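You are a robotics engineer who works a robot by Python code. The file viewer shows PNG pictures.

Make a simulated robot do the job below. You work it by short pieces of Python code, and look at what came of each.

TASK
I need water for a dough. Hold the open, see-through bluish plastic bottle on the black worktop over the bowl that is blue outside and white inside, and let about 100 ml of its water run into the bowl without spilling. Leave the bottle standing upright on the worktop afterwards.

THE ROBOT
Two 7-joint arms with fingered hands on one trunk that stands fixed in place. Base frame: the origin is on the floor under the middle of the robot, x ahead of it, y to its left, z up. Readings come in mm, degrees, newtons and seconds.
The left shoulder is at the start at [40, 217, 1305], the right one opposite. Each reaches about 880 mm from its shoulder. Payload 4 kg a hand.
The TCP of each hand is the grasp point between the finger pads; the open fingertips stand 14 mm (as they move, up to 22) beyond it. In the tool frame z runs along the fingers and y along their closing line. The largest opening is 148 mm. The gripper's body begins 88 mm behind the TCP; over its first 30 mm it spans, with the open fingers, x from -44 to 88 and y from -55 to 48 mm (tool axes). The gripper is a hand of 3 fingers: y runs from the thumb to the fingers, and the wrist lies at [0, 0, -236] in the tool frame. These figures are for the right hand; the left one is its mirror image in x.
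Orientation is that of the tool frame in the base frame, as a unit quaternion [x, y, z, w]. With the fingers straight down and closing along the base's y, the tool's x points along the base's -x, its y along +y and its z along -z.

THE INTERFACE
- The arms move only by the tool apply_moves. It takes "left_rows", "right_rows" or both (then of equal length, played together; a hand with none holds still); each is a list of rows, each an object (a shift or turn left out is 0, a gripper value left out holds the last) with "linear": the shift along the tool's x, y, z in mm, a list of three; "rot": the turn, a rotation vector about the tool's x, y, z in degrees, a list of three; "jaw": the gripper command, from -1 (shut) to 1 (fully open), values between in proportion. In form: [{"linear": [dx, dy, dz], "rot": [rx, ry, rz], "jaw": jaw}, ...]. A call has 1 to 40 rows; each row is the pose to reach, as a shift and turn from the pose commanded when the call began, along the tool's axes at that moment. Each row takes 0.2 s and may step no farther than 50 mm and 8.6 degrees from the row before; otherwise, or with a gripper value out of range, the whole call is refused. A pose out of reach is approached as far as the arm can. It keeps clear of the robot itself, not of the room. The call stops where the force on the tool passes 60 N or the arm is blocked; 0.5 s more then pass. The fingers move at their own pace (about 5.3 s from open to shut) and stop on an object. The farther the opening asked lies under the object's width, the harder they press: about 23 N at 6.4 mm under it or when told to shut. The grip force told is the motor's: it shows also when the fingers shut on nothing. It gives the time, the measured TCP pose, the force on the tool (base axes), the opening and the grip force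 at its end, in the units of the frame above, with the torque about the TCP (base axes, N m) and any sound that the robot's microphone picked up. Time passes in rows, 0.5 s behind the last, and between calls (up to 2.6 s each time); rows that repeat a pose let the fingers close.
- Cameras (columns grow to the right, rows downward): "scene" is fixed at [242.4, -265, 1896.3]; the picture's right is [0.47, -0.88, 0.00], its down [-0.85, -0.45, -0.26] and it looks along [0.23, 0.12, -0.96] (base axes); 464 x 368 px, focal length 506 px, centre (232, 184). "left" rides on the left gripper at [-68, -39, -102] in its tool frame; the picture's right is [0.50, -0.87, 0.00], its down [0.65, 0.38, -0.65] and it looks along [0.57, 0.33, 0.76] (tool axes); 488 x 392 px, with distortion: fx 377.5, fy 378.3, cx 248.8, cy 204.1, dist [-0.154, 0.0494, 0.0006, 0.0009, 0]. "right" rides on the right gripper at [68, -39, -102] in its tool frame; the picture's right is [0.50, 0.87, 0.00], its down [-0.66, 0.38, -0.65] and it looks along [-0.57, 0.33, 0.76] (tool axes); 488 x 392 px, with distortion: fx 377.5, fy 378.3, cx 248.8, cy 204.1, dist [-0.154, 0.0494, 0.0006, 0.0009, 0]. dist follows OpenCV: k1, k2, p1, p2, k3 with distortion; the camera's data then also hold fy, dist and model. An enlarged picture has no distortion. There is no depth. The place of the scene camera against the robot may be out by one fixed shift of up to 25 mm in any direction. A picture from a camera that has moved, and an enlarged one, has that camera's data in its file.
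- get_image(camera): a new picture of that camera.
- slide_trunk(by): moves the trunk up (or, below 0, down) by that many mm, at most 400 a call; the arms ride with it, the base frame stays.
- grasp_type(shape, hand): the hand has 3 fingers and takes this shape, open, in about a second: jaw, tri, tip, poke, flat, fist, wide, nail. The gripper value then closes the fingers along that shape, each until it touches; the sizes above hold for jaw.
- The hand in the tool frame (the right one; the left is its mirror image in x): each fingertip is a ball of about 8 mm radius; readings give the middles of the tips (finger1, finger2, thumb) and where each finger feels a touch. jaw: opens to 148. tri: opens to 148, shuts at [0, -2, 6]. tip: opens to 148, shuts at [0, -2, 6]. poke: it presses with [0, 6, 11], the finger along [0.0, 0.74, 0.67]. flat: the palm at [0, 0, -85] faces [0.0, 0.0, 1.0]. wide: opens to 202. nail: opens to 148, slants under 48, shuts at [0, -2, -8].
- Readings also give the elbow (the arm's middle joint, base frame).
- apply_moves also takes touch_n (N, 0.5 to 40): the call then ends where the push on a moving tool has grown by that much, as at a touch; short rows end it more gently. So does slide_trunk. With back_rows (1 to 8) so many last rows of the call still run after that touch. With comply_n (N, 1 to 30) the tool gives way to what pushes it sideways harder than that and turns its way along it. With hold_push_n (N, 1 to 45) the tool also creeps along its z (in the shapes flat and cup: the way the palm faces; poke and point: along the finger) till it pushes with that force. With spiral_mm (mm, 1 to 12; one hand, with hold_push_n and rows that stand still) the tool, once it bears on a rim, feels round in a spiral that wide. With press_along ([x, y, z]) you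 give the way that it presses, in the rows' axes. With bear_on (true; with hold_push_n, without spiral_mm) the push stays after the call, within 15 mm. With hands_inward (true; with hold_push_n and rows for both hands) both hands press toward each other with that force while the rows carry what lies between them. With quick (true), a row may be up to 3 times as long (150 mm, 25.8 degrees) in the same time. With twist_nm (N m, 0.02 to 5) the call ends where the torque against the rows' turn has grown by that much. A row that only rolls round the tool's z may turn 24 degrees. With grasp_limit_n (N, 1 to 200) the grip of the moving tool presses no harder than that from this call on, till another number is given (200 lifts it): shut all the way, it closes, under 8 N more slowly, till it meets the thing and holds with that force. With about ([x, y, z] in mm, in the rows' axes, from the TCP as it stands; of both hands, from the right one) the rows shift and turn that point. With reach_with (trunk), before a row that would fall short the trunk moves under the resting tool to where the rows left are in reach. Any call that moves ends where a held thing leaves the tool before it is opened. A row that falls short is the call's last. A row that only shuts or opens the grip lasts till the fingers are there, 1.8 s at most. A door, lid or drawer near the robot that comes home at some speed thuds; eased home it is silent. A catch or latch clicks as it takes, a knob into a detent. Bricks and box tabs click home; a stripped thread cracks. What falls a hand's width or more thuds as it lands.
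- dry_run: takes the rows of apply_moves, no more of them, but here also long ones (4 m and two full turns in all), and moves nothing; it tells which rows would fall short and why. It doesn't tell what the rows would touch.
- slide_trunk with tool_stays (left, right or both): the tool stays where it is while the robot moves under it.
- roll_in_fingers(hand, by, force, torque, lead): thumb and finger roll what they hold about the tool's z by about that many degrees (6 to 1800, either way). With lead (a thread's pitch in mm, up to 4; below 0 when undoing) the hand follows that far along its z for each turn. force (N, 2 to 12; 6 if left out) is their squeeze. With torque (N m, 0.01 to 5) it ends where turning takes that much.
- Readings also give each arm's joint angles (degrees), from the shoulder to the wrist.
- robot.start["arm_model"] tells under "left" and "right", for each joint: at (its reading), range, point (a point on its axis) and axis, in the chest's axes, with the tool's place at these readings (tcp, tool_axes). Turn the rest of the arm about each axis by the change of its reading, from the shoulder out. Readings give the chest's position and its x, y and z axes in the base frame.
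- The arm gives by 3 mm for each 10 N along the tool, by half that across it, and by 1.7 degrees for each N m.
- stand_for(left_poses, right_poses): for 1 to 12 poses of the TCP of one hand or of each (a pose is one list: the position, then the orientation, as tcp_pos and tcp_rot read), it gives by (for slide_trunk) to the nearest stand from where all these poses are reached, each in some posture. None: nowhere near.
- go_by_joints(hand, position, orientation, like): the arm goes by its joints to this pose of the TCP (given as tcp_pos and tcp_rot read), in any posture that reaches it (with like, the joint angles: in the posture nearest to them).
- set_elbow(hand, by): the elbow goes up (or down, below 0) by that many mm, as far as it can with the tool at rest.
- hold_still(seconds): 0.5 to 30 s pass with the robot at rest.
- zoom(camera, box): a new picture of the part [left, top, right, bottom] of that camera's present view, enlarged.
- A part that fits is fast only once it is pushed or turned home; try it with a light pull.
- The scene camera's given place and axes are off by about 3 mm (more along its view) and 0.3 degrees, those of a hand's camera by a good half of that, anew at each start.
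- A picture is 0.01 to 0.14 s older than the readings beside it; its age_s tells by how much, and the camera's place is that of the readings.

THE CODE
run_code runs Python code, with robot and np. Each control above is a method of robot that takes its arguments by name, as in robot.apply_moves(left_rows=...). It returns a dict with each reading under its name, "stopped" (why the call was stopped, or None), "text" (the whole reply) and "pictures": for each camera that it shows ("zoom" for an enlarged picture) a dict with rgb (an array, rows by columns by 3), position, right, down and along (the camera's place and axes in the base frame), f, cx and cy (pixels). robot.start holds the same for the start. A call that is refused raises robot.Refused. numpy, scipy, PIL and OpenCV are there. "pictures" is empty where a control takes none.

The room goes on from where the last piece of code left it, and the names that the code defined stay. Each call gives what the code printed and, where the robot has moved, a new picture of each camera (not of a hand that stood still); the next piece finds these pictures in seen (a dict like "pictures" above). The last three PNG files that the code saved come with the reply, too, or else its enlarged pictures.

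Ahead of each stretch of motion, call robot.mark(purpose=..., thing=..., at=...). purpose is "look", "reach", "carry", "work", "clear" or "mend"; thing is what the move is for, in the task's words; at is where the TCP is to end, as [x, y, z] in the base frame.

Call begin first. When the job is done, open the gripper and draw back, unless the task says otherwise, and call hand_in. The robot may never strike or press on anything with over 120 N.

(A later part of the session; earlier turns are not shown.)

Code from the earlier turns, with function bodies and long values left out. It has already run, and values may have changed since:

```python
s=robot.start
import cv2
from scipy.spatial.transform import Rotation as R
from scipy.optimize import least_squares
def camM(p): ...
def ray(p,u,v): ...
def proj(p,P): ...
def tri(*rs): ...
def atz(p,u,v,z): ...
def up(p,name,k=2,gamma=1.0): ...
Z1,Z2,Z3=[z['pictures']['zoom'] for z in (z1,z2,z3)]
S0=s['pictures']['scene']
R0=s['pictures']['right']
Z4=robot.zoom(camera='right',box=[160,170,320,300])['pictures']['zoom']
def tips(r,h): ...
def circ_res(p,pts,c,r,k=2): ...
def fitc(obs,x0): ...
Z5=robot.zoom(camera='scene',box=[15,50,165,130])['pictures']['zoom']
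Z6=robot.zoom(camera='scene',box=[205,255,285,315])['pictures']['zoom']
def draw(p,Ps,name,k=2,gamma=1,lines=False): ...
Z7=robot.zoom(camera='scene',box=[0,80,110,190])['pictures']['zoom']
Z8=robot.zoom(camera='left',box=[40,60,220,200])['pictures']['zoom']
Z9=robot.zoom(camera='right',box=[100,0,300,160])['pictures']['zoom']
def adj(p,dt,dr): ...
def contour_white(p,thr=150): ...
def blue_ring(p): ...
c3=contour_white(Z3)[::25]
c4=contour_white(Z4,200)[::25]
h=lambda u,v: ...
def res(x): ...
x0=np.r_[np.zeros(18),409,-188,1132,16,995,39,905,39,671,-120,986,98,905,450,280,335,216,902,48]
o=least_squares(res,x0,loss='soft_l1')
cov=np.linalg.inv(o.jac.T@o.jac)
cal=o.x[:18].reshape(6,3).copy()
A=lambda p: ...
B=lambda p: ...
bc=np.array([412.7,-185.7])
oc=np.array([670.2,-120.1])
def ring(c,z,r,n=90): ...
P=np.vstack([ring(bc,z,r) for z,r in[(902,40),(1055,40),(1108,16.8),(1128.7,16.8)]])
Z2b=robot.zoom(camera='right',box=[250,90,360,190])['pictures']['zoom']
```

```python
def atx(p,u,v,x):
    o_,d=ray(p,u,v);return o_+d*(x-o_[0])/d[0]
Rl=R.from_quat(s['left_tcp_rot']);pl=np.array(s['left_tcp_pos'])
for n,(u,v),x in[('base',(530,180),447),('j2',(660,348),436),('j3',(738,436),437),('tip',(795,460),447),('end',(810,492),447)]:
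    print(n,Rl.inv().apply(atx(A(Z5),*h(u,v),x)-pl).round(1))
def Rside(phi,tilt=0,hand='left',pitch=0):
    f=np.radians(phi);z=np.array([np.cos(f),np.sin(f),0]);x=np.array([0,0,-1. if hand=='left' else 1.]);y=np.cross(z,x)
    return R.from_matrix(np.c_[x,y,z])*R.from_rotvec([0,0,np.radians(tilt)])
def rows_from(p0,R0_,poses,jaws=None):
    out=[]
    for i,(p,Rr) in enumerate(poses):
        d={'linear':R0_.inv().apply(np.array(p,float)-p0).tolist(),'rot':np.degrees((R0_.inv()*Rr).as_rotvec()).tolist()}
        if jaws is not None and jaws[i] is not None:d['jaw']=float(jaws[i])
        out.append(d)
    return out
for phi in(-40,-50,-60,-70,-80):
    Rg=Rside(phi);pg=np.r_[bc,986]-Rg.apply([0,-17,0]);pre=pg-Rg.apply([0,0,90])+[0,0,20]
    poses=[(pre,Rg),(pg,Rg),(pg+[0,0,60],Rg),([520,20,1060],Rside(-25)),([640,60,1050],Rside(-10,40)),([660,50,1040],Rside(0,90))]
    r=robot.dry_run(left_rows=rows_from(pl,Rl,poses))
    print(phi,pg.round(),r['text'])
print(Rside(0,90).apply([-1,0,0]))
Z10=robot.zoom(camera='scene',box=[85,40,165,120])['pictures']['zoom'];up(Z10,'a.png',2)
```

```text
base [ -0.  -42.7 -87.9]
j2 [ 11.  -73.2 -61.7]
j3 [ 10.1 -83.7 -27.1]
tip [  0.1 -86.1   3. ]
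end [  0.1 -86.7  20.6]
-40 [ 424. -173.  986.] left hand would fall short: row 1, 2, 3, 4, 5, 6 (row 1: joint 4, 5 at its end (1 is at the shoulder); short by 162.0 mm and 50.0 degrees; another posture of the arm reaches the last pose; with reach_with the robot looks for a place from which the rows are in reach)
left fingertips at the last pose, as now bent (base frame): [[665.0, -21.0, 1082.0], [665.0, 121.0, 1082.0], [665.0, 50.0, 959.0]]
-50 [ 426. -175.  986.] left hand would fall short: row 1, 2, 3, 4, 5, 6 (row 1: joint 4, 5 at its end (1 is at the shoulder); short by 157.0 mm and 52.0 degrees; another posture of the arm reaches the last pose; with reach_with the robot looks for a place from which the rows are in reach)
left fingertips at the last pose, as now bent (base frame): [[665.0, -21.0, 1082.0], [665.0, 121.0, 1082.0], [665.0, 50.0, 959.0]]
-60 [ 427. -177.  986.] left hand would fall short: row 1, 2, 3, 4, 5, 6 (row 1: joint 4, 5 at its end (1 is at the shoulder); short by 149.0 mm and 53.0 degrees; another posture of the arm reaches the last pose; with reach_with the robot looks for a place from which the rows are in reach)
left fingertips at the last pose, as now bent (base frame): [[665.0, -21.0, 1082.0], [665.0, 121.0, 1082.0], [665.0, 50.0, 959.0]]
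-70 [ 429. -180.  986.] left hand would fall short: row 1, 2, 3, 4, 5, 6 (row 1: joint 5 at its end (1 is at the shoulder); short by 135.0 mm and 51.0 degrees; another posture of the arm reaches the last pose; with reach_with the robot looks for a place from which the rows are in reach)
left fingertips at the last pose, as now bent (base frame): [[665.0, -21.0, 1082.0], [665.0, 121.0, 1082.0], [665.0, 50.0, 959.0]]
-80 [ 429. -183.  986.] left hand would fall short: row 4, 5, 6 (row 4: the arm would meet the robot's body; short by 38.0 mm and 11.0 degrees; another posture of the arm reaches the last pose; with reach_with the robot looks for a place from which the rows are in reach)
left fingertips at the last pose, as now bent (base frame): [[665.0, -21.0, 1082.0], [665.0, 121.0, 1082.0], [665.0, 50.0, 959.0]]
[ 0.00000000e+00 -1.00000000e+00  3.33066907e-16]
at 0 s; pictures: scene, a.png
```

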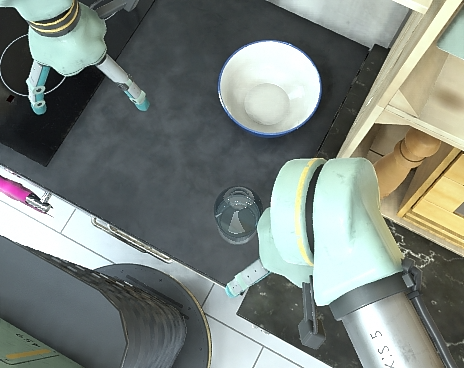

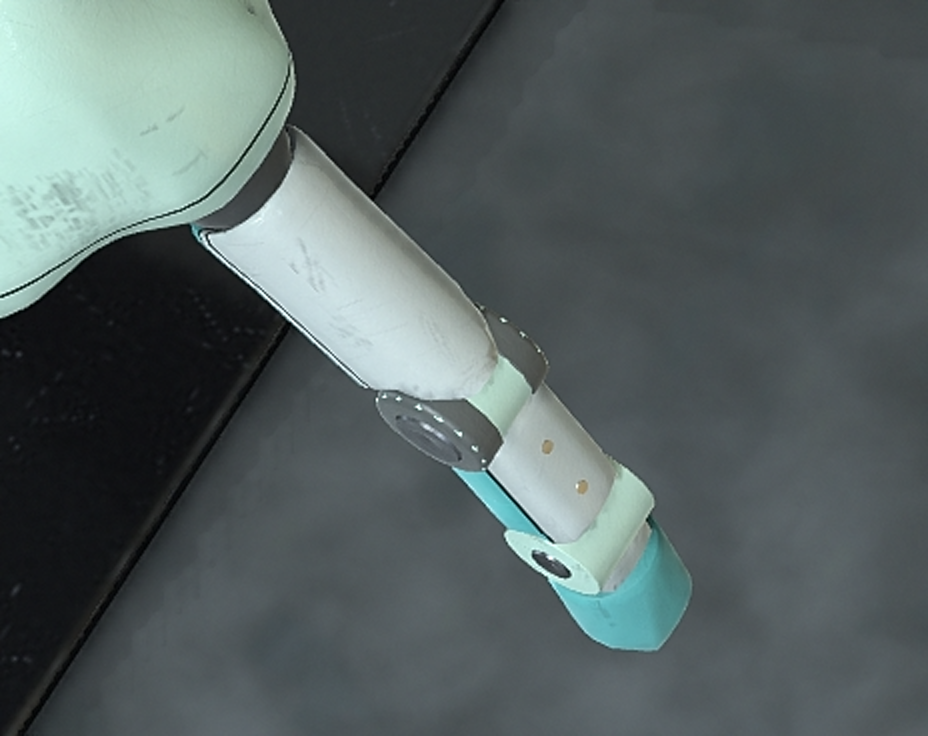

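```python
AM=s['arm_model'];CH=np.array(s['chest position']);CA=np.array(s['chest axes']).T
def fk(hand,q,ch=None):
    ch=CH if ch is None else ch
    m=AM[hand];Rm=np.eye(3);t=np.zeros(3);pts=[]
    for i in range(7):
        p=np.array(m['point'][i]);a=np.array(m['axis'][i]);a/=np.linalg.norm(a)
        pts.append(Rm@p+t)
        Ri=cv2.Rodrigues(a*np.radians(q[i]-m['at'][i]))[0]
        t=t+Rm@(p-Ri@p);Rm=Rm@Ri
    return CA@(Rm@np.array(m['tcp'])+t)+ch,CA@Rm@np.array(m['tool_axes']).T,np.array(pts)@CA.T+ch
def ik(hand,p,Rr,q0,w=0.02,ch=None):
    rg=np.array(AM[hand]['range']);Rt=Rr.as_matrix()
    def f(q):
        P,M,_=fk(hand,q,ch)
        return np.r_[P-p,3*np.degrees(R.from_matrix(Rt.T@M).as_rotvec()),w*(q-q0)]
    o_=least_squares(f,np.clip(q0,rg[:,0]+1,rg[:,1]-1),bounds=(rg[:,0],rg[:,1]),max_nfev=60)
    return o_.x,np.linalg.norm(o_.fun[:6])
ql=np.array(s['left_joint angles']);qr=np.array(s['right_joint angles'])
print(fk('left',ql)[0],fk('left',ql)[2].round())
rng=np.random.default_rng(0)
def sols(hand,p,Rr,n=14,ch=None):
    rg=np.array(AM[hand]['range'])
    for i in range(n):
        q0=rng.uniform(rg[:,0],rg[:,1])*.7
        q,e=ik(hand,p,Rr,q0,ch=ch)
        if e<1:print('  ',q.round(),'elbow',fk(hand,q,ch)[2][3].round())
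for phi in(-60,-80):
    Rg=Rside(phi);pg=np.r_[bc,986]-Rg.apply([0,-17,-8]);print(phi);sols('left',pg,Rg)
print('pour');sols('left',np.array([660,50,1040.]),Rside(0,88))
```

```text
[ 442.91166434   69.49496965 1240.52068621] [[  41.  145. 1306.]
 [  41.  215. 1306.]
 [ 135.  259. 1341.]
 [ 365.  334. 1429.]
 [ 408.  253. 1452.]
 [ 442.   69. 1476.]
 [ 443.   69. 1421.]]
-60
   [ 13.   7. -51. 100.  48. -17.  66.] elbow [141. 237. 954.]
   [ 21.  12. -63. 100.  -0. -11. 120.] elbow [182. 266. 971.]
   [  18.   11.  -58.  100. -164.   12.  -91.] elbow [167. 257. 964.]
   [  10.    5.  -47.  100. -134.   20. -134.] elbow [126. 224. 949.]
   [  10.    5.  -47.  100. -134.   20. -134.] elbow [127. 225. 950.]
   [  16.   10.  -56.  100. -154.   13. -103.] elbow [158. 251. 960.]
   [  51.   16. -105.  100.  -51.  -44. -145.] elbow [ 316.  285. 1074.]
   [ -5. -23. -12. 100.  76. -63.  28.] elbow [ 38.  66. 971.]
   [  17.   10.  -57.  100. -160.   12.  -96.] elbow [163. 254. 963.]
   [  18.   11.  -58.  100. -164.   12.  -91.] elbow [167. 257. 964.]
   [ 23.  13. -66. 100. -17. -12. 139.] elbow [194. 273. 978.]
   [ -5. -23. -12. 100.  76. -63.  28.] elbow [ 39.  66. 971.]
-80
   [  7. -23.  -4.  89.  93. -91.  35.] elbow [112.  70. 976.]
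   [ 11.  -6. -25.  89.  98. -65.  33.] elbow [139. 161. 957.]
   [ 50.  17. -94.  89.  40.  17.  92.] elbow [ 314.  295. 1075.]
   [ 30.  13. -63.  89. 123. -24.  12.] elbow [ 235.  274. 1001.]
   [  7. -23.  -4.  89.  93. -91.  35.] elbow [112.  70. 976.]
   [  44.   17.  -85.   89. -164.  -13.  -53.] elbow [ 293.  295. 1052.]
   [ 47.  17. -89.  89.  23.  14. 108.] elbow [ 301.  296. 1060.]
   [   7.  -23.   -4.   89. -141.   91.  161.] elbow [112.  70. 976.]
pour
   [ 15. -15. -12.  92. -38. -27.  40.] elbow [160. 114. 974.]
   [ 16. -10. -19.  92. -41. -32.  52.] elbow [170. 141. 971.]
   [ 25.   5. -41.  92. -37. -54.  82.] elbow [218. 230. 985.]
   [ 20.  -2. -30.  92. -41. -43.  68.] elbow [191. 189. 973.]
   [ 38.  15. -64.  92. -26. -73. 105.] elbow [ 274.  285. 1032.]
   [ 46.  18. -75.  92. -19. -81. 115.] elbow [ 301.  300. 1062.]
   [ 16. -10. -18.  92. -41. -32.  51.] elbow [169. 139. 971.]
   [  31.   11.  -51.   92.  114.   63. -121.] elbow [ 243.  260. 1003.]
   [  22.    1.  -34.   92.  116.   47. -131.] elbow [200. 204. 976.]
at 0 s; pictures: none, as the robot has not moved
```

```python
from scipy.spatial.transform import Slerp
def interp(p0,Ra,p1,Rb,n):
    sl=Slerp([0,1],R.concatenate([Ra,Rb]));return[(np.array(p0)+(np.array(p1)-p0)*t,sl(t)) for t in np.linspace(0,1,n+1)[1:]]
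def track(hand,q,poses,show=()):
    for i,(p,Rr) in enumerate(poses):
        q,e=ik(hand,np.array(p,float),Rr,q,w=.05)
        if i in show or e>1: print('   ',i,q.round(),round(e,1),fk(hand,q)[2][3].round())
    return q
for phi in(-70,-75,-80,-85,-90):
    Rg=Rside(phi);pg=np.r_[bc,986]-Rg.apply([0,-17,-8]);pre=pg-Rg.apply([0,0,110])+[0,0,25]
    pd=Rg.apply([0,1,0]);pp=np.r_[oc,1020]-170*pd
    poses=[(pre,Rg),(pg,Rg),(pg+[0,0,40],Rg),(pp+[20,0,0],Rside(phi,-50)),(pp,Rside(phi,-95))]
    r=robot.dry_run(left_rows=rows_from(pl,Rl,poses))
    print(phi,pg.round(),pp.round(),r['text'].split('\n')[0])
    path=[];a=(pl,Rl)
    for b,n in zip(poses,(20,4,2,6,6)):path+=interp(*a,*b,n);a=b
    track('left',ql,path,(9,14,19,23,25,31,37))
print(r.keys())
```

```text
-70 [ 431. -187.  986.] [ 510. -178. 1020.] left hand would fall short: row 1, 2, 3, 4 (row 1: joint 4, 5 at its end (1 is at the shoulder); short by 130.0 mm and 50.0 degrees; another posture of the arm reaches the last pose; with reach_with the robot looks for a place from which the rows are in reach)
    9 [  81.   35.  -84.  141. -159.   84.  -32.] 0.0 [ 355.  398. 1258.]
    10 [  75.   36.  -84.  142. -164.   80.  -35.] 2.4 [ 345.  405. 1230.]
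    11 [  60.   36.  -71.  140. -164.   79.  -50.] 9.2 [ 316.  407. 1159.]
    12 [  42.   33.  -55.  139. -164.   78.  -68.] 11.6 [ 269.  392. 1080.]
    13 [  27.   26.  -43.  138. -164.   77.  -86.] 9.2 [ 213.  359. 1016.]
    14 [  16.   20.  -35.  136. -164.   75. -100.] 2.5 [163. 321. 977.]
    19 [  11.   24.  -45.  114. -105.   27. -151.] 0.2 [129. 344. 974.]
    23 [  18.    8.  -50.   96. -105.   24. -156.] 0.0 [170. 246. 964.]
    25 [  17.    7.  -46.  102. -122.   31. -143.] 0.0 [170. 238. 963.]
    31 [  25.   -0.  -34.   82. -105.   43. -119.] 0.0 [218. 196. 986.]
    37 [  20.   -3.  -29.   87. -114.   49.  -74.] 0.0 [191. 180. 973.]
-75 [ 431. -189.  986.] [ 506. -164. 1020.] left hand would fall short: row 1 (row 1: joint 5 at its end (1 is at the shoulder); short by 109.0 mm and 44.0 degrees; another posture of the arm reaches the last pose; with reach_with the robot looks for a place from which the rows are in reach)
    9 [  79.   36.  -82.  139. -154.   79.  -36.] 0.0 [ 347.  408. 1250.]
    12 [  46.   35.  -61.  138. -164.   73.  -63.] 1.0 [ 277.  402. 1097.]
    14 [  36.   36.  -60.  134. -162.   53.  -70.] 0.0 [ 237.  406. 1063.]
    19 [  39.   35.  -81.  109. -149.   -8.  -73.] 0.0 [ 243.  401. 1063.]
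    23 [  40.   17.  -81.   93. -150.   -6.  -74.] 0.0 [ 273.  296. 1034.]
    25 [  41.   18.  -78.   99. -151.    1.  -75.] 0.0 [ 280.  302. 1042.]
    31 [  61.   17.  -98.   80. -125.  -24.  -20.] 0.0 [ 351.  295. 1128.]
    37 [  62.   18. -102.   85. -111.  -24.   12.] 0.0 [ 352.  302. 1133.]
-80 [ 431. -191.  986.] [ 503. -150. 1020.] every row is in reach
    9 [  77.   38.  -80.  137. -149.   75.  -41.] 0.0 [ 341.  415. 1243.]
    14 [  55.   41.  -81.  130. -164.   36.  -48.] 0.0 [ 283.  434. 1139.]
    19 [  45.   35.  -85.  104. -164.  -16.  -50.] 0.0 [ 266.  399. 1083.]
    23 [  44.   17.  -85.   89. -164.  -13.  -53.] 0.0 [ 293.  295. 1052.]
    25 [  48.   19.  -85.   96. -164.   -6.  -54.] 0.0 [ 305.  304. 1068.]
    31 [  63.   18. -100.   77. -138.  -30.   -2.] 0.0 [ 354.  302. 1137.]
    37 [  65.   19. -105.   83. -124.  -30.   30.] 0.0 [ 358.  308. 1147.]
-85 [ 430. -192.  986.] [ 501. -135. 1020.] every row is in reach
    9 [  76.   39.  -78.  135. -144.   72.  -45.] 0.0 [ 336.  421. 1237.]
    14 [  56.   42.  -81.  126. -150.   29.  -58.] 0.0 [ 286.  436. 1147.]
    19 [  56.   33.  -98.   99. -148.  -26.  -55.] 0.0 [ 304.  390. 1121.]
    23 [  52.   16.  -95.   85. -148.  -22.  -58.] 0.0 [ 323.  289. 1085.]
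    25 [  55.   18.  -94.   92. -148.  -16.  -59.] 0.0 [ 332.  300. 1101.]
    31 [  69.   18. -110.   74. -131.  -42.    3.] 0.0 [ 370.  298. 1167.]
    37 [  71.   18. -116.   79. -120.  -42.   38.] 0.0 [ 373.  303. 1179.]
-90 [ 430. -194.  986.] [ 500. -120. 1020.] every row is in reach
    9 [  75.   39.  -76.  132. -139.   68.  -50.] 0.0 [ 332.  424. 1232.]
    14 [  59.   42.  -83.  122. -132.   23.  -71.] 0.1 [ 294.  436. 1159.]
    19 [  67.   29. -112.   93. -134.  -39.  -56.] 0.0 [ 342.  369. 1164.]
    23 [  62.   14. -109.   81. -132.  -34.  -60.] 0.0 [ 354.  273. 1125.]
    25 [  65.   16. -106.   88. -131.  -28.  -62.] 0.0 [ 362.  286. 1144.]
    31 [  74.   15. -121.   69. -123.  -56.    8.] 0.0 [ 382.  286. 1193.]
    37 [  77.   16. -126.   75. -115.  -55.   45.] 0.0 [ 385.  290. 1205.]
dict_keys(['stopped', 'text', 'every row is in reach', 'left fingertips at the last pose, as now bent (base frame)', 'pictures'])
at 0 s; pictures: scene
```

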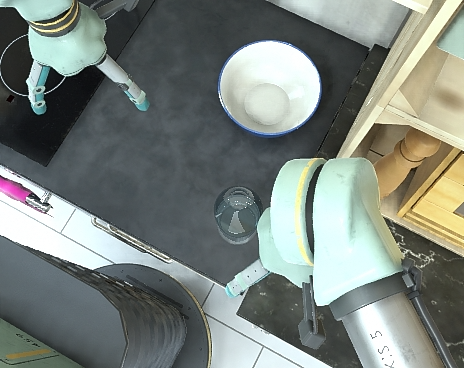

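```python
cmd=[pl.copy(),Rl]
def ease(n,a=.25):
    t=np.linspace(0,1,2001);v=np.clip(np.minimum(t,1-t)/a,0,1);v=np.sin(v*np.pi/2)**2+.02;c=np.cumsum(v);c=(c-c[0])/(c[-1]-c[0])
    return np.interp(np.linspace(0,1,n+1)[1:],t,c)
def brief(r):
    print({k.replace('left_',''):v for k,v in r.items() if k not in('text','pictures','chest axes') and not k.startswith('right')})
def go(poses,jaws=None,quiet=False,**kw):
    r=robot.apply_moves(left_rows=rows_from(cmd[0],cmd[1],poses,jaws),**kw)
    if r['stopped']: cmd[0]=np.array(r['left_tcp_pos']);cmd[1]=R.from_quat(r['left_tcp_rot'])
    else: cmd[0]=np.array(poses[-1][0],float);cmd[1]=poses[-1][1]
    if not quiet:brief(r)
    return r
Rg=Rside(-90);pre=np.array([429.7,-92,1005.])
sl=Slerp([0,1],R.concatenate([Rl,Rg]))
path=[(pl+(pre-pl)*np.array([t,t**1.6,t]),sl(t)) for t in ease(20,.2)]
ft=np.array(s['left_fingertips'])+[0,0,8]
print(min(np.hypot(*((p+Rr.apply(ft))[:,:2]-bc).T).min()-42 for p,Rr in path),min((p+Rr.apply(ft))[:,2].min() for p,Rr in path))
d=robot.dry_run(left_rows=rows_from(pl,Rl,path));print(d['text'])
if 'every row' in d['text']:
    robot.mark(purpose='reach',thing='see-through bluish plastic bottle',at=pre.tolist())
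    r=go(path,[0.88]*len(path))
```

```text
56.10733917500767 934.6
every row is in reach
left fingertips at the last pose, as now bent (base frame): [[470.0, -98.0, 1077.0], [470.0, -98.0, 935.0], [347.0, -98.0, 1006.0]]
{'stopped': None, 't': 5.1, 'tcp_pos': [429.3, -91.7, 1007.6], 'tcp_rot': [0.499, 0.502, -0.498, 0.501], 'contact_force': [0.2, -0.8, 0.3], 'wrist_torque': [-0.02, 0.0, 0.01], 'grip_width': 137.4, 'grasp_force': 0.1, 'shape': 'jaw', 'fingertips': [[-67.5, 38.4, 7.1], [67.5, 39.3, 6.2], [-0.1, -78.2, 6.1]], 'joint angles': [71.0, 26.2, -119.9, 93.0, -120.2, -42.8, -64.6], 'elbow': [356.8, 355.2, 1180.9], "left joints allow a turn about the tool's z of": [130.0, -240.0], 'trunk travel left (down, up)': [-475.0, 31.0], 'chest position': [5.7, -2.7, 1304.3]}
at 5 s; pictures: scene, left
```

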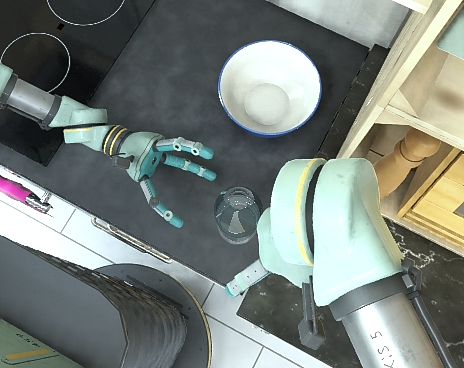

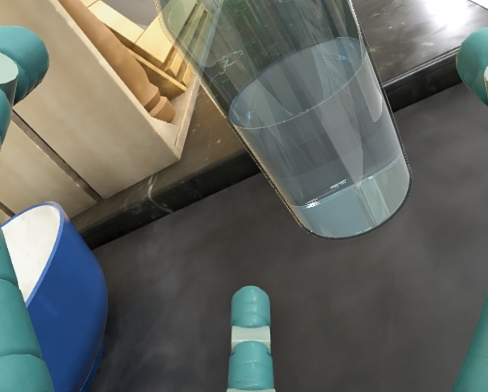

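```python
L1=seen['left']
ZL1=robot.zoom(camera='left',box=[140,0,440,250])['pictures']['zoom']
ZL2=robot.zoom(camera='left',box=[0,185,200,392])['pictures']['zoom']
P=np.vstack([ring(bc,z,r_) for z,r_ in[(900,38),(992,39.4),(1048,41.9)]])
draw(ZL1,P,'a.png',2,.8,True)
draw(ZL2,np.vstack([ring(oc,988,101),ring(oc,900,50)]),'b.png',2,.7,True)
R1=robot.get_image(camera='right');print(R1.keys())
draw(B(R1['pictures']['right']),tips(r,'left'),'c.png',2,.8)
print(ZL1['position'],L1['position'])
```

```text
dict_keys(['stopped', 'text', 'taken', 'pictures'])
[ 389.4   10.4 1074.1] [ 389.4   10.4 1074.1]
at 5 s; pictures: a.png, b.png, c.png
```

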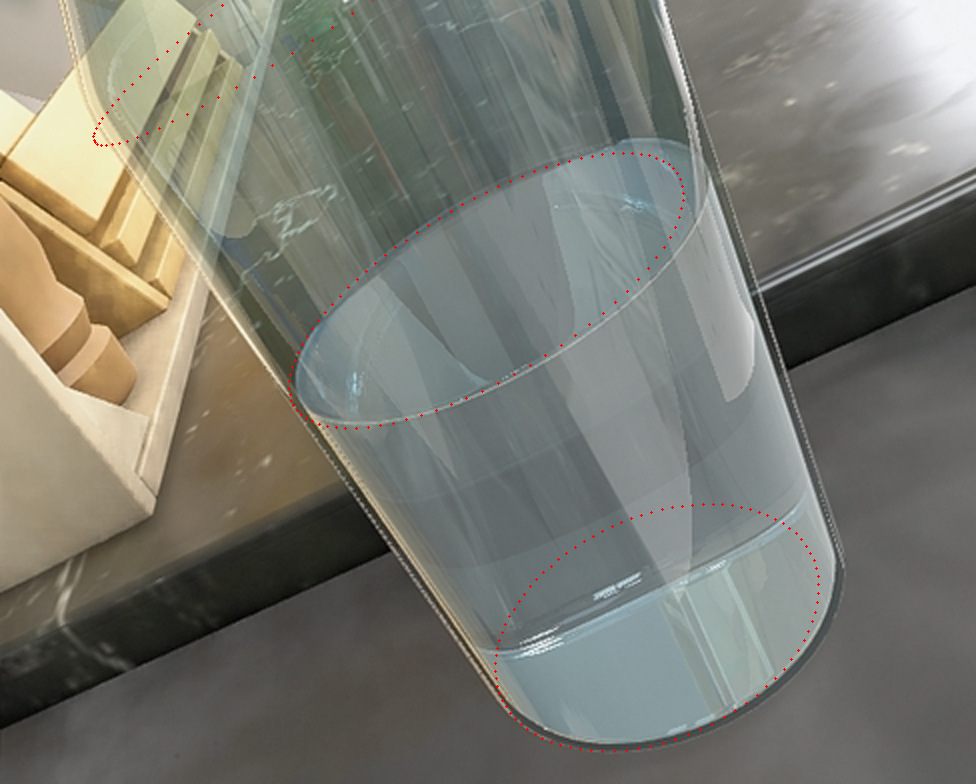

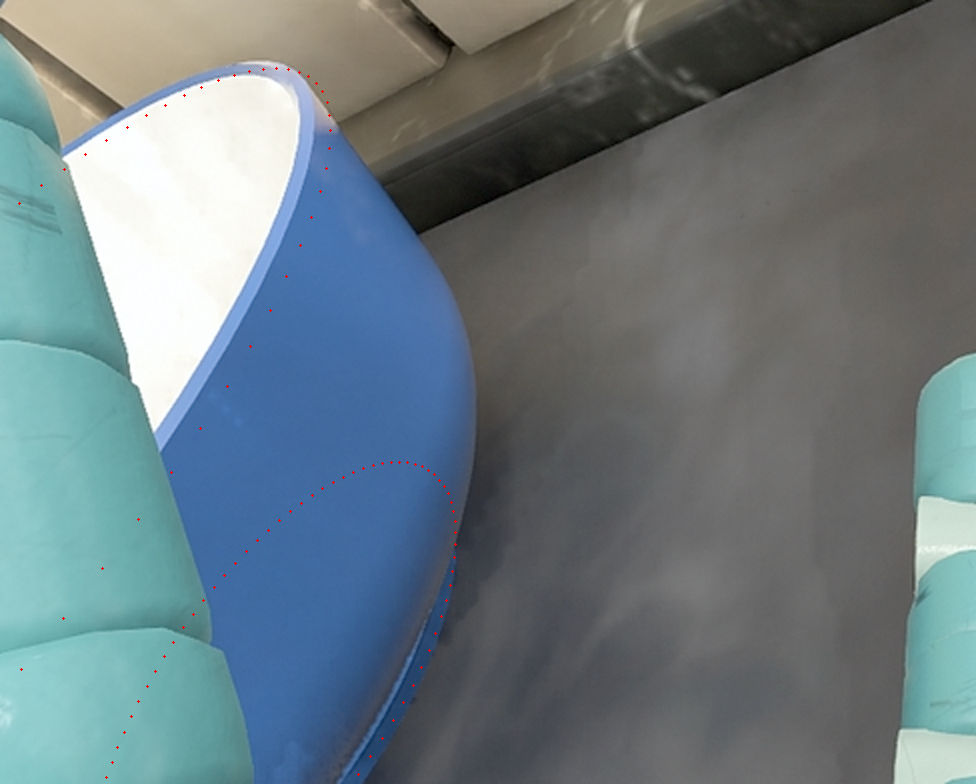

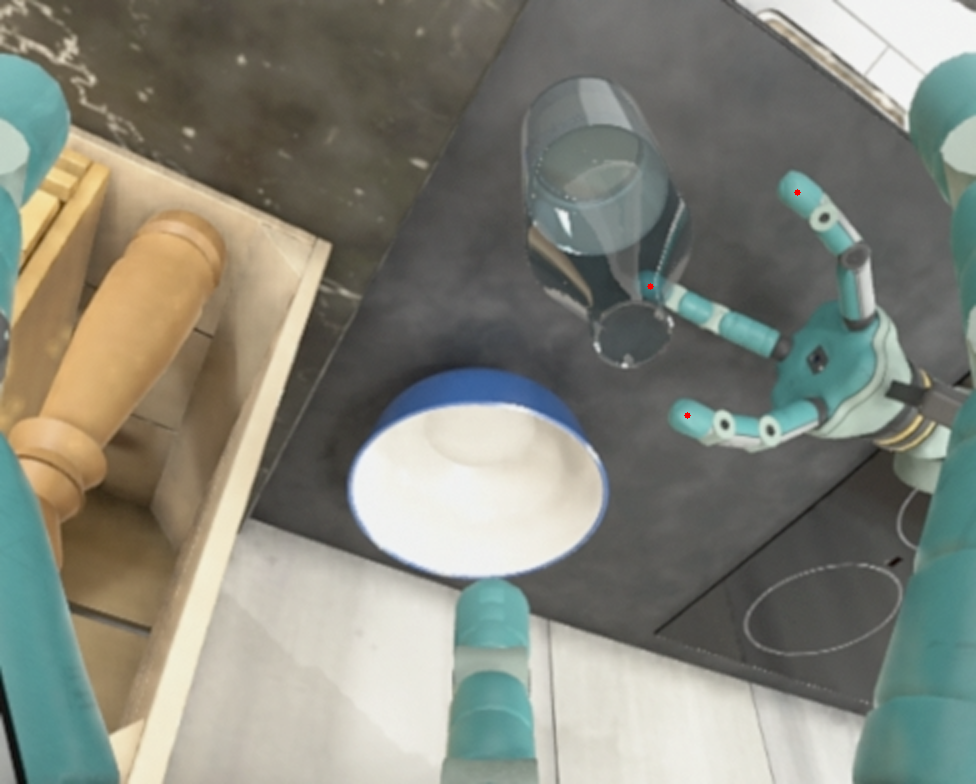

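```python
def tang(p,pts,c):
    out=[]
    for u,v in pts:
        o_,d=ray(p,*h(u,v));d2=d[:2]/np.linalg.norm(d[:2]);w=np.array(c[:2])-o_[:2];out.append(abs(d2[0]*w[1]-d2[1]*w[0]))
    return np.array(out)
def res2(x):
    base=res(x[:37]);dl,rl=x[37:40],x[40:43];Rb=x[43];C=lambda p:adj(p,dl,rl)
    bx,by,zm,rm,zw,rw,zb,rb,ox,oy,oz,orr,zh,h1x,h1y,h2x,h2y,zbb,rbb=x[18:37]
    r_=[base,dl/1.5,rl/.15,[(Rb-41.8)/.4]]
    r_+=[(tang(C(ZL1),[(130,182),(288,410),(480,678),(668,0),(722,185),(788,385),(830,510)],[bx,by])-Rb)/.5]
    r_+=[np.array(circ_res(C(ZL1),[(520,725),(600,752),(700,735),(790,680),(835,612)],[bx,by,zb],rb))/.7]
    r_+=[np.array(circ_res(C(ZL1),[(295,385),(350,425),(500,385),(620,315),(695,225),(700,170),(630,138),(500,180),(380,260)],[bx,by,zw],rw))/.8]
    r_+=[np.array(circ_res(C(ZL2),[(66,157),(160,101),(250,75),(299,120),(270,235),(210,345),(156,430)],[ox,oy,oz],orr))/2]
    return np.concatenate(r_)
o2=least_squares(res2,np.r_[o.x,np.zeros(6),41.8],loss='soft_l1')
print(o2.x[:18].reshape(6,3).round(2));print(dict(zip('bx,by,zm,rm,zw,rw,zb,rb,ox,oy,oz,orr,zh,h1x,h1y,h2x,h2y,zbb,rbb'.split(','),o2.x[18:37].round(1).tolist())),o2.x[37:].round(2),o2.cost)
print(res2(o2.x)[-28:].round(1))
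cal=o2.x[:18].reshape(6,3).copy();C=lambda p:adj(p,o2.x[37:40],o2.x[40:43])
bc=o2.x[18:20].copy();oc=o2.x[26:28].copy()
# bowl outer profile from silhouette
sil=[(335,125),(360,160),(385,190),(420,237),(450,290),(468,340),(476,400),(472,470),(460,530),(445,575),(420,635),(390,690),(350,755),(332,780)]
for z in range(900,990,4):
    print(z,round(min(circ_res(C(ZL2),sil,[*oc,z],0)),1),end=' | ')
```

```text
[[ 7.8   5.22 -8.04]
 [-0.06  0.34 -0.08]
 [ 0.59  0.68  1.75]
 [ 0.02  0.   -0.02]
 [-0.61  0.96  0.16]
 [ 0.06  0.06  0.01]]
{'bx': 411.7, 'by': -184.4, 'zm': 1129.6, 'rm': 16.8, 'zw': 992.9, 'rw': 39.5, 'zb': 904.5, 'rb': 39.2, 'ox': 666.9, 'oy': -119.9, 'oz': 991.6, 'orr': 96.1, 'zh': 904.4, 'h1x': 426.6, 'h1y': 364.8, 'h2x': 336.2, 'h2y': 216.4, 'zbb': 908.9, 'rbb': 47.4} [ 1.910e+00 -4.290e+00 -1.450e+00  3.000e-02 -0.000e+00  3.000e-02
  4.157e+01] 26.583786482191407
[ 0.8  0.4 -2.4  2.5 -0.  -1.1 -1.6  0.4 -0.1 -0.   0.4  0.1 -0.3 -0.3
 -0.2  1.9  0.6 -0.4  1.7  0.9 -0.9 -0.3 -0.2 -0.1  0.1 -0.1 -0.7 -0.8]
900 39.3 | 904 45.3 | 908 51.3 | 912 57.3 | 916 63.3 | 920 69.3 | 924 75.4 | 928 79.1 | 932 82.1 | 936 84.7 | 940 86.2 | 944 88.2 | 948 89.5 | 952 90.4 | 956 92.1 | 960 92.5 | 964 93.1 | 968 94.1 | 972 94.6 | 976 96.2 | 980 96.6 | 984 98.1 | 988 101.1 |
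at 5 s; pictures: none, as the robot has not moved
```

```python
pg=np.array([429.2,-191.5,983.5])
robot.mark(purpose='reach',thing='see-through bluish plastic bottle',at=pg.tolist())
p0=cmd[0].copy()
path=[(p0+(pg-p0)*t,Rg) for t in ease(9,.35)]
r=go(path)
Zs=robot.zoom(camera='scene',box=[180,160,300,260])['pictures']['zoom']
Zr=robot.zoom(camera='right',box=[225,20,405,200])['pictures']['zoom']
```

```text
{'stopped': None, 't': 7.3, 'tcp_pos': [427.1, -190.9, 985.1], 'tcp_rot': [0.499, 0.5, -0.499, 0.501], 'contact_force': [0.3, 0.0, -0.7], 'wrist_torque': [-0.01, -0.01, -0.02], 'grip_width': 137.4, 'grasp_force': 0.1, 'shape': 'jaw', 'fingertips': [[-67.5, 38.4, 7.1], [67.5, 39.3, 6.2], [-0.1, -78.2, 6.1]], 'joint angles': [65.6, 12.6, -115.6, 82.4, -118.3, -37.7, -68.0], 'elbow': [363.3, 272.3, 1143.6], "left joints allow a turn about the tool's z of": [130.0, -240.0], 'trunk travel left (down, up)': [-475.0, 31.0], 'chest position': [5.7, -3.3, 1304.3]}
at 7 s; pictures: scene, left, 032_zoom.png, 033_zoom.png
```

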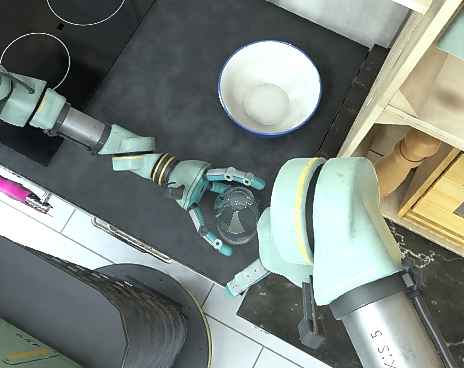

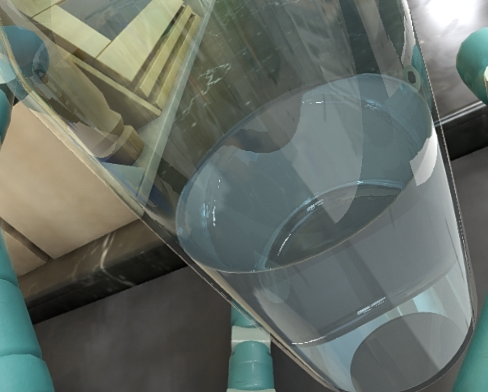

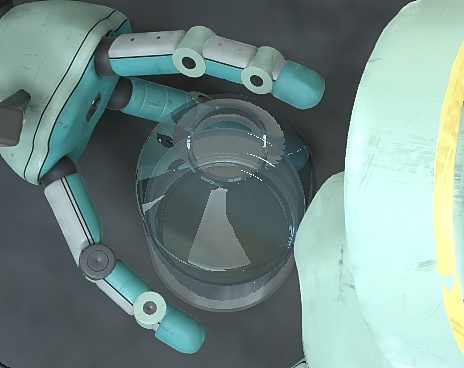

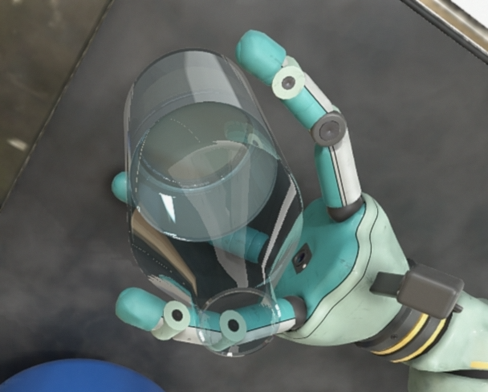

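```python
L2=seen['left']
wp=[(177,225),(230,272),(320,250),(400,190),(437,130),(425,92),(365,73),(290,92),(215,145)]
for zw in(989,992,995):
    oo=least_squares(lambda x:circ_res(L2,wp,[x[0],x[1],zw],x[2],1),[411,-184,39]);print(zw,oo.x.round(1),np.round(oo.fun,1))
robot.mark(purpose='reach',thing='see-through bluish plastic bottle',at=pg.tolist())
r=go([(pg,Rg)]*2,[-1,-1],grasp_limit_n=21)
print(r['text'])
Zr=robot.zoom(camera='right',box=[225,20,405,200])['pictures']['zoom']
```

```text
989 [ 410.6 -189.9   43.5] [ 0.6  0.6 -0.9 -1.1  1.   0.8 -0.2 -0.6 -0.1]
992 [ 409.6 -185.2   41.4] [ 0.6  0.5 -0.8 -1.1  0.9  0.8 -0.2 -0.5 -0.1]
995 [ 408.5 -180.4   39.4] [ 0.5  0.5 -0.8 -1.   0.9  0.8 -0.2 -0.5 -0.1]
{'stopped': None, 't': 10.6, 'tcp_pos': [428.6, -192.7, 984.6], 'tcp_rot': [0.499, 0.502, -0.499, 0.501], 'contact_force': [-1.6, -1.2, 0.6], 'mean force': [0.73, -0.28, 0.74], 'wrist_torque': [-0.01, 0.06, 0.06], 'grip_width': 79.9, 'grasp_force': 21.0, 'shape': 'jaw', 'fingertips': [[-28.1, 26.8, 3.9], [28.4, 26.2, 3.6], [-0.4, -57.8, 4.8]], 'touch': [[-33.1, 25.0, -3.3], [31.4, 23.1, -1.5], [0.2, -54.4, -2.4]], 'joint angles': [65.6, 12.6, -115.5, 82.5, -118.2, -37.5, -68.1], 'elbow': [363.3, 272.3, 1143.6], "left joints allow a turn about the tool's z of": [130.0, -240.0], 'trunk travel left (down, up)': [-475.0, 31.0], 'chest position': [5.1, -1.2, 1303.7]}
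t: 10.6
left_tcp_pos: [428.6, -192.7, 984.6]
left_tcp_rot: [0.499, 0.502, -0.499, 0.501]
left_contact_force: [-1.6, -1.2, 0.6]
left_mean force: [0.73, -0.28, 0.74]
left_wrist_torque: [-0.01, 0.06, 0.06]
left_grip_width: 79.9
left_grasp_force: 21.0
left_shape: jaw
left_fingertips: [[-28.1, 26.8, 3.9], [28.4, 26.2, 3.6], [-0.4, -57.8, 4.8]]
left_touch: [[-33.1, 25.0, -3.3], [31.4, 23.1, -1.5], [0.2, -54.4, -2.4]]
left_joint angles: [65.6, 12.6, -115.5, 82.5, -118.2, -37.5, -68.1]
left_elbow: [363.3, 272.3, 1143.6]
right_tcp_pos: [351.2, -285.8, 1282.6]
right_tcp_rot: [0.001, 1.0, 0.002, 0.0]
right_contact_force: [-0.8, -0.9, -0.4]
right_mean force: [0.21, 0.08, 0.08]
right_wrist_torque: [0.02, 0.02, 0.02]
right_grip_width: 147.9
right_grasp_force: 0.1
right_shape: jaw
right_fingertips: [[71.0, 40.9, 6.4], [-70.5, 41.7, 6.1], [-0.5, -81.7, 5.5]]
right_joint angles: [-19.5, 131.0, 40.6, 120.2, -80.2, 98.9, 108.9]
right_elbow: [149.7, -479.0, 1536.5]
left joints allow a turn about the tool's z of: [130.0, -240.0]
trunk travel left (down, up): [-475.0, 31.0]
chest position: [5.1, -1.2, 1303.7]
chest axes: [[1.0, -0.0001, -0.0035], [0.0001, 1.0, 0.0015], [0.0035, -0.0015, 1.0]]
at 11 s; pictures: scene, left, 036_zoom.png
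```

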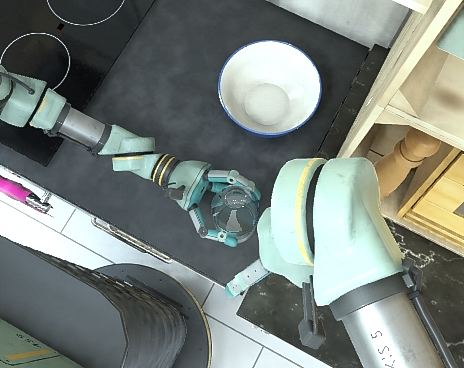

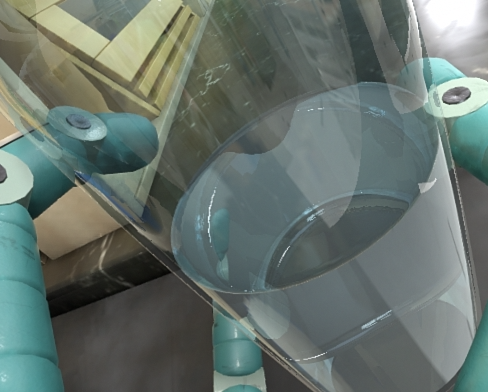

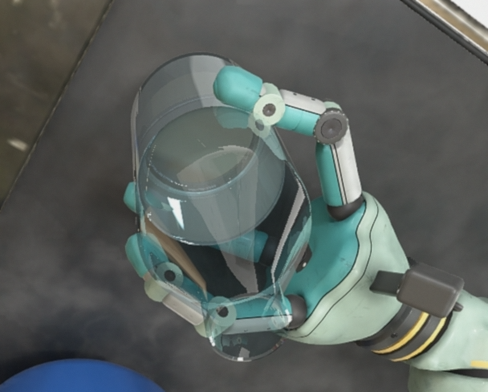

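```python
rg=r;L3=seen['left']
Zs=robot.zoom(camera='scene',box=[190,170,280,260])['pictures']['zoom']
bc1=bc+[1.5,5]
P=np.vstack([ring(bc1,z,r_) for z,r_ in[(902,39),(993,39.5),(1048,41.9),(1129.6,16.8)]])
draw(B(Zr),P,'a.png',2,.8,True);draw(A(Zs),P,'b.png',2,.8,True);draw(L3,P,'c.png',2,.8,True)
# bottle interior model, s = height over base
def vol_model(rin=39.7,sb=3,ss=148,sn=203,H=229.6,rn=14.8):
    sg=np.arange(sb,H,.25)+.125;rr=np.interp(sg,[sb,sb+6,ss,sn,H],[rin-2.5,rin,rin,rn,rn])
    def V(th,head=0):
        t=np.radians(th);lvl=H*np.cos(t)-rn*np.sin(t)+head
        d=np.clip((lvl-sg*np.cos(t))/np.sin(t)/rr,-1,1)
        return (rr**2*(np.arccos(-d)+d*np.sqrt(1-d*d))).sum()*.25/1000
    V0=lambda lv:(np.pi*rr[sg<lv]**2).sum()*.25/1000
    return V,V0
V,V0=vol_model()
print('start volume',V0(93))
for th in range(76,90):print(th,round(V(th)),round(V(th,2)),round(V(th,5)))
```

```text
start volume 443.7973833243966
76 668 692 724
77 642 667 703
78 613 640 679
79 583 611 651
80 551 580 622
81 519 547 591
82 485 514 558
83 452 481 525
84 418 447 492
85 384 413 458
86 350 379 424
87 316 345 389
88 283 311 355
89 250 278 322
at 11 s; pictures: a.png, b.png, c.png
```

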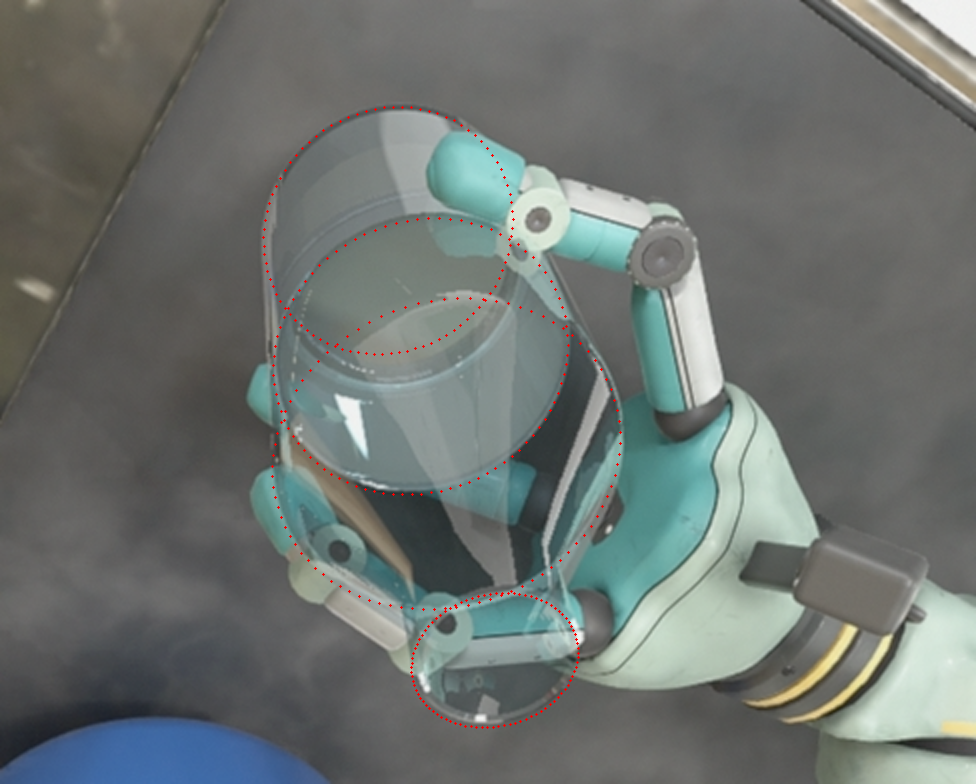

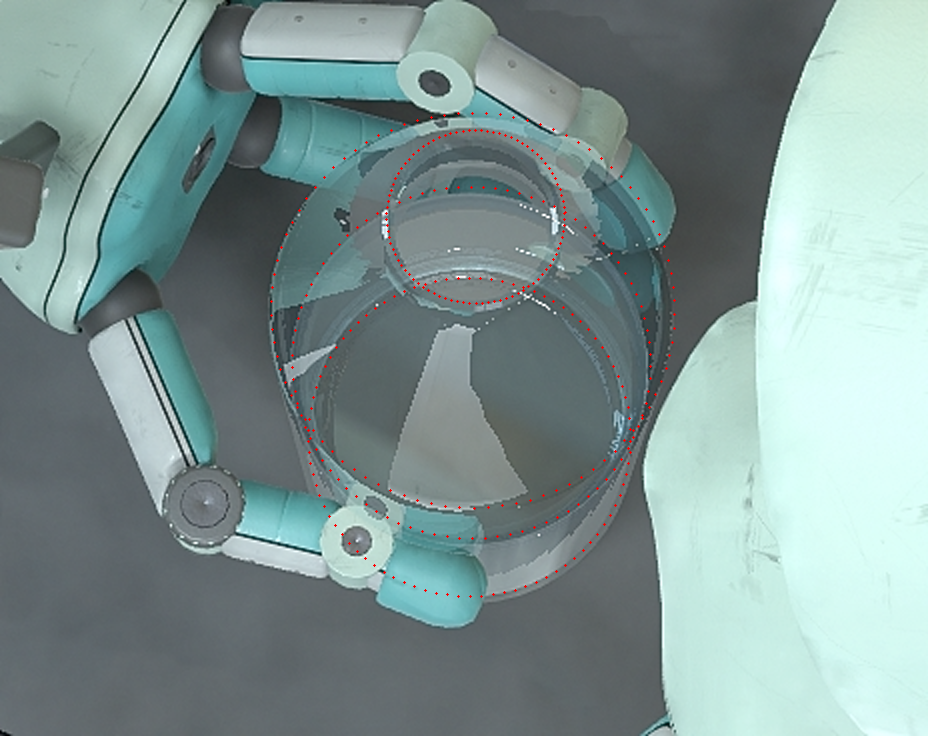

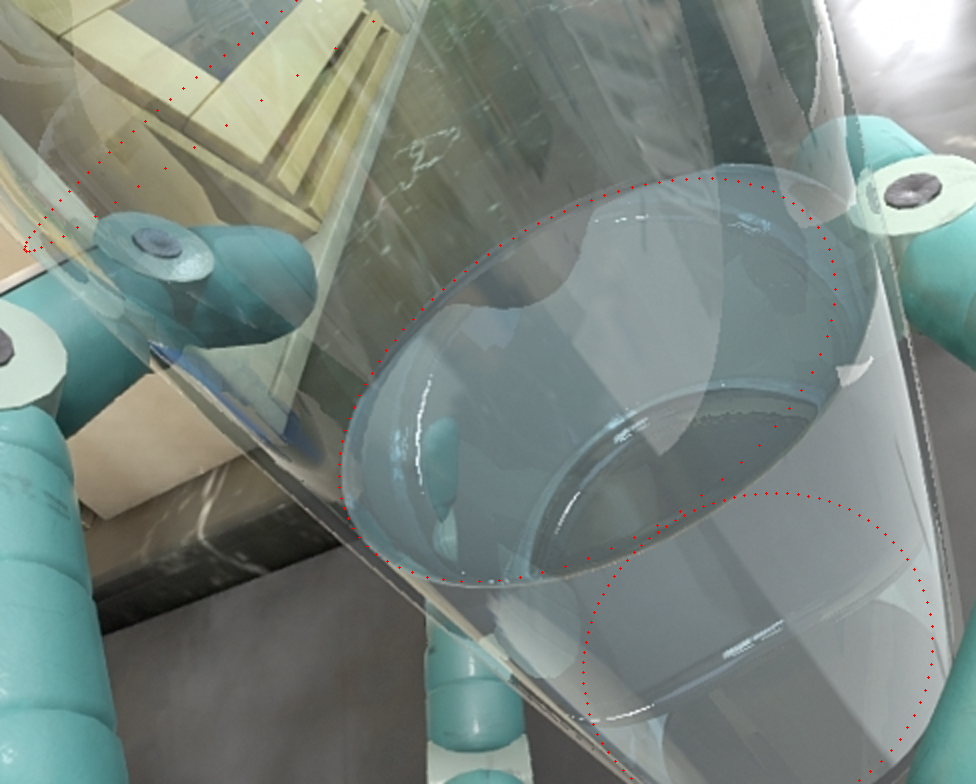

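```python
pm=np.array(rg['left_tcp_pos']);Rm=R.from_quat(rg['left_tcp_rot'])
for n,a,b in[('f1 j2',(433,83),(447,622)),('f1 j3',(572,162),(340,550)),('th j2',(203,503),(661,257)),('th j3',(357,540),(540,219))]:
    P_,e=tri(ray(A(Zs),*h(*a)),ray(B(Zr),*h(*b)));print(n,Rm.inv().apply(P_-pm).round(1),np.round(e,1))
mouthT=np.array([-145,-16,-13.5])
def seg(a,b,r_,n=8):return[(np.array(a)+(np.array(b)-np.array(a))*t,r_) for t in np.linspace(0,1,n)]
sph=[]
for sx in(-1,1):
    sph+=seg([36*sx,21,-88],[52*sx,44,-55],13)+seg([52*sx,44,-55],[40*sx,35,-20],12)+seg([40*sx,35,-20],[28*sx,27,4],11)
sph+=[(np.array([0,0,-115.]),55),(np.array([-68,-39,-110.]),30)]
for sv in np.arange(0,230,4.):
    rr_=np.interp(sv,[0,148,203,230],[42,42,17,17])
    for t in np.linspace(0,2*np.pi,24,endpoint=False):sph.append((np.array([84.6-sv,-16+rr_*np.cos(t),-13.5+rr_*np.sin(t)]),0))
SP=np.array([a for a,_ in sph]);SR=np.array([b for _,b in sph])
def clear(p,Rr):
    W=p+Rr.apply(SP);rad=np.hypot(*(W[:,:2]-oc).T)
    d=np.hypot(rad-98,np.maximum(W[:,2]-990,0))-3-SR
    return d[SR>0].min().round(1),d[SR==0].min().round(1),(W[:,2]-SR).min().round(1)
def pour_pose(th,m):
    Rr=Rside(-90,-th);return np.array(m,float)-Rr.apply(mouthT),Rr
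for m in([655,-115,1065],[655,-110,1075],[650,-108,1070],[645,-108,1065],[640,-108,1060]):
    print(m,[(th,*map(float,clear(*pour_pose(th,m)))) for th in(70,76,80,86)])
```

```text
f1 j2 [-57.   25.2 -44. ] [0.1 0.1]
f1 j3 [-46.3  25.8 -11.1] [0.3 0.3]
th j2 [ -7.9 -70.4 -50.7] [0.2 0.2]
th j3 [ -8.8 -62.6 -17.1] [0.3 0.3]
[655, -115, 1065] [(70, -14.7, -2.1, 928.2), (76, -14.8, 7.0, 946.1), (80, -10.0, 13.9, 958.7), (86, -0.6, 23.9, 978.4)]
[655, -110, 1075] [(70, -14.6, 5.6, 938.2), (76, -10.4, 16.9, 956.1), (80, -3.2, 23.9, 968.7), (86, 7.9, 33.9, 988.4)]
[650, -108, 1070] [(70, -15.0, 2.8, 933.2), (76, -7.1, 13.2, 951.1), (80, -1.5, 19.8, 963.7), (86, 8.4, 29.2, 983.4)]
[645, -108, 1065] [(70, -10.6, -0.1, 928.2), (76, -2.7, 9.7, 946.1), (80, 2.1, 15.8, 958.7), (86, 10.2, 24.6, 978.4)]
[640, -108, 1060] [(70, -6.1, -2.5, 923.2), (76, 1.7, 5.9, 941.1), (80, 6.6, 11.7, 953.7), (86, 13.5, 20.8, 973.4)]
at 11 s; pictures: none, as the robot has not moved
```

```python
sph2=[]
for sx in(-1,1):
    sph2+=seg([36*sx,21,-88],[53*sx,36,-47],13)+seg([53*sx,36,-47],[41*sx,34,-13],12)+seg([41*sx,34,-13],[28*sx,27,4],11)
SP[:48]=[a for a,_ in sph2]
pe,Re=pour_pose(75,[640,-108,1080]);print(pe)
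ss=lambda t:np.clip(t,0,1)**2*(3-2*np.clip(t,0,1))
N=32;p0=cmd[0].copy();path=[]
for i in range(1,N+1):
    a=ss(i/8);b=ss((i-3)/19);c=ss((i-6)/(N-6))
    path.append((p0+(pe-p0)*[b,b,a],Rside(-90,-75*c)))
cl=np.array([clear(*x) for x in path]);print(cl[:,:2].min(0),cl[:,2])
d=robot.dry_run(left_rows=rows_from(*cmd,path+[pour_pose(90,[643,-108,1060])]));print(d['text'])
Zb0=robot.zoom(camera='scene',box=[222,62,312,134])['pictures']['zoom']
if 'every row' in d['text'] and cl[:,:2].min()>12:
    robot.mark(purpose='carry',thing='see-through bluish plastic bottle',at=pe.tolist())
    r=go(path)
    Zr=robot.zoom(camera='right',box=[150,60,400,300])['pictures']['zoom']
    Zs=robot.zoom(camera='scene',box=[150,35,370,240])['pictures']['zoom']
```

```text
[ 504.08185991 -121.5        1027.01642524]
[ 5.2 23.8] [900.8 905.7 912.7 920.7 928.6 935.6 940.4 941.9 941.3 940.5 939.8 939.2
 938.7 938.5 938.7 939.3 940.4 942.  944.1 946.6 949.6 952.4 953.8 955.4
 957.2 958.9 960.6 962.2 963.6 964.6 965.3 965.5]
every row is in reach
left fingertips at the last pose, as now bent (base frame): [[525.0, -125.0, 1018.0], [468.0, -125.0, 1019.0], [497.0, -126.0, 1103.0]]
at 11 s; pictures: scene, 040_zoom.png
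```

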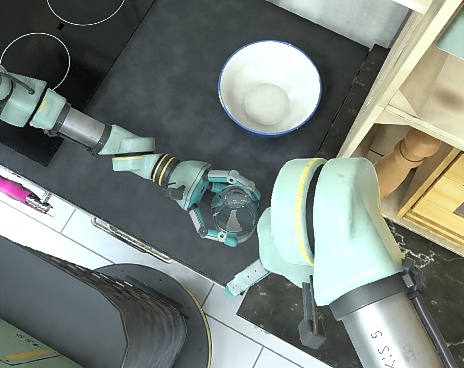

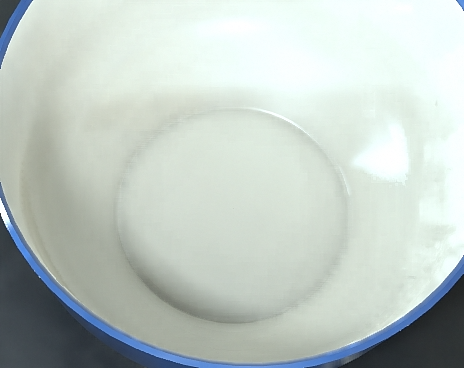

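```python
pe,Re=pour_pose(75,[636,-106,1087]);print(pe)
path=[]
for i in range(1,N+1):
    a=ss(i/8);b=ss((i-3)/24);c=ss((i-6)/(N-6))
    path.append((p0+(pe-p0)*[b,b,a],Rside(-90,-75*c)))
cl=np.array([clear(*x) for x in path]);print(cl[:,:2].min(0))
d=robot.dry_run(left_rows=rows_from(*cmd,path+[pour_pose(90,[643,-108,1060])]));print(d['text'])
if 'every row' in d['text'] and cl[:,:2].min()>12:
    robot.mark(purpose='carry',thing='see-through bluish plastic bottle',at=pe.tolist())
    r=go(path)
    Zr=robot.zoom(camera='right',box=[150,60,400,300])['pictures']['zoom']
    Zs=robot.zoom(camera='scene',box=[150,35,370,240])['pictures']['zoom']
```

```text
[ 500.08185991 -119.5        1034.01642524]
[13.4 31.6]
every row is in reach
left fingertips at the last pose, as now bent (base frame): [[525.0, -125.0, 1018.0], [468.0, -125.0, 1019.0], [497.0, -126.0, 1103.0]]
{'stopped': None, 't': 17.6, 'tcp_pos': [499.3, -120.3, 1034.4], 'tcp_rot': [0.091, 0.701, -0.701, 0.093], 'contact_force': [0.1, -1.2, -4.9], 'wrist_torque': [-0.08, -0.09, 0.0], 'grip_width': 77.7, 'grasp_force': 21.1, 'shape': 'jaw', 'fingertips': [[-26.4, 28.3, 3.4], [27.9, 26.7, 3.8], [0.0, -57.2, 4.8]], 'touch': [[-31.6, 26.2, -4.0], [32.7, 22.8, -1.2], [0.4, -53.4, -3.0]], 'joint angles': [80.0, 16.3, -128.1, 79.4, -110.6, -54.1, 21.9], 'elbow': [388.0, 296.7, 1222.9], "left joints allow a turn about the tool's z of": [220.0, -150.0], 'trunk travel left (down, up)': [-475.0, 31.0], 'chest position': [5.4, -1.6, 1303.4]}
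at 18 s; pictures: scene, left, 044_zoom.png, 045_zoom.png
```

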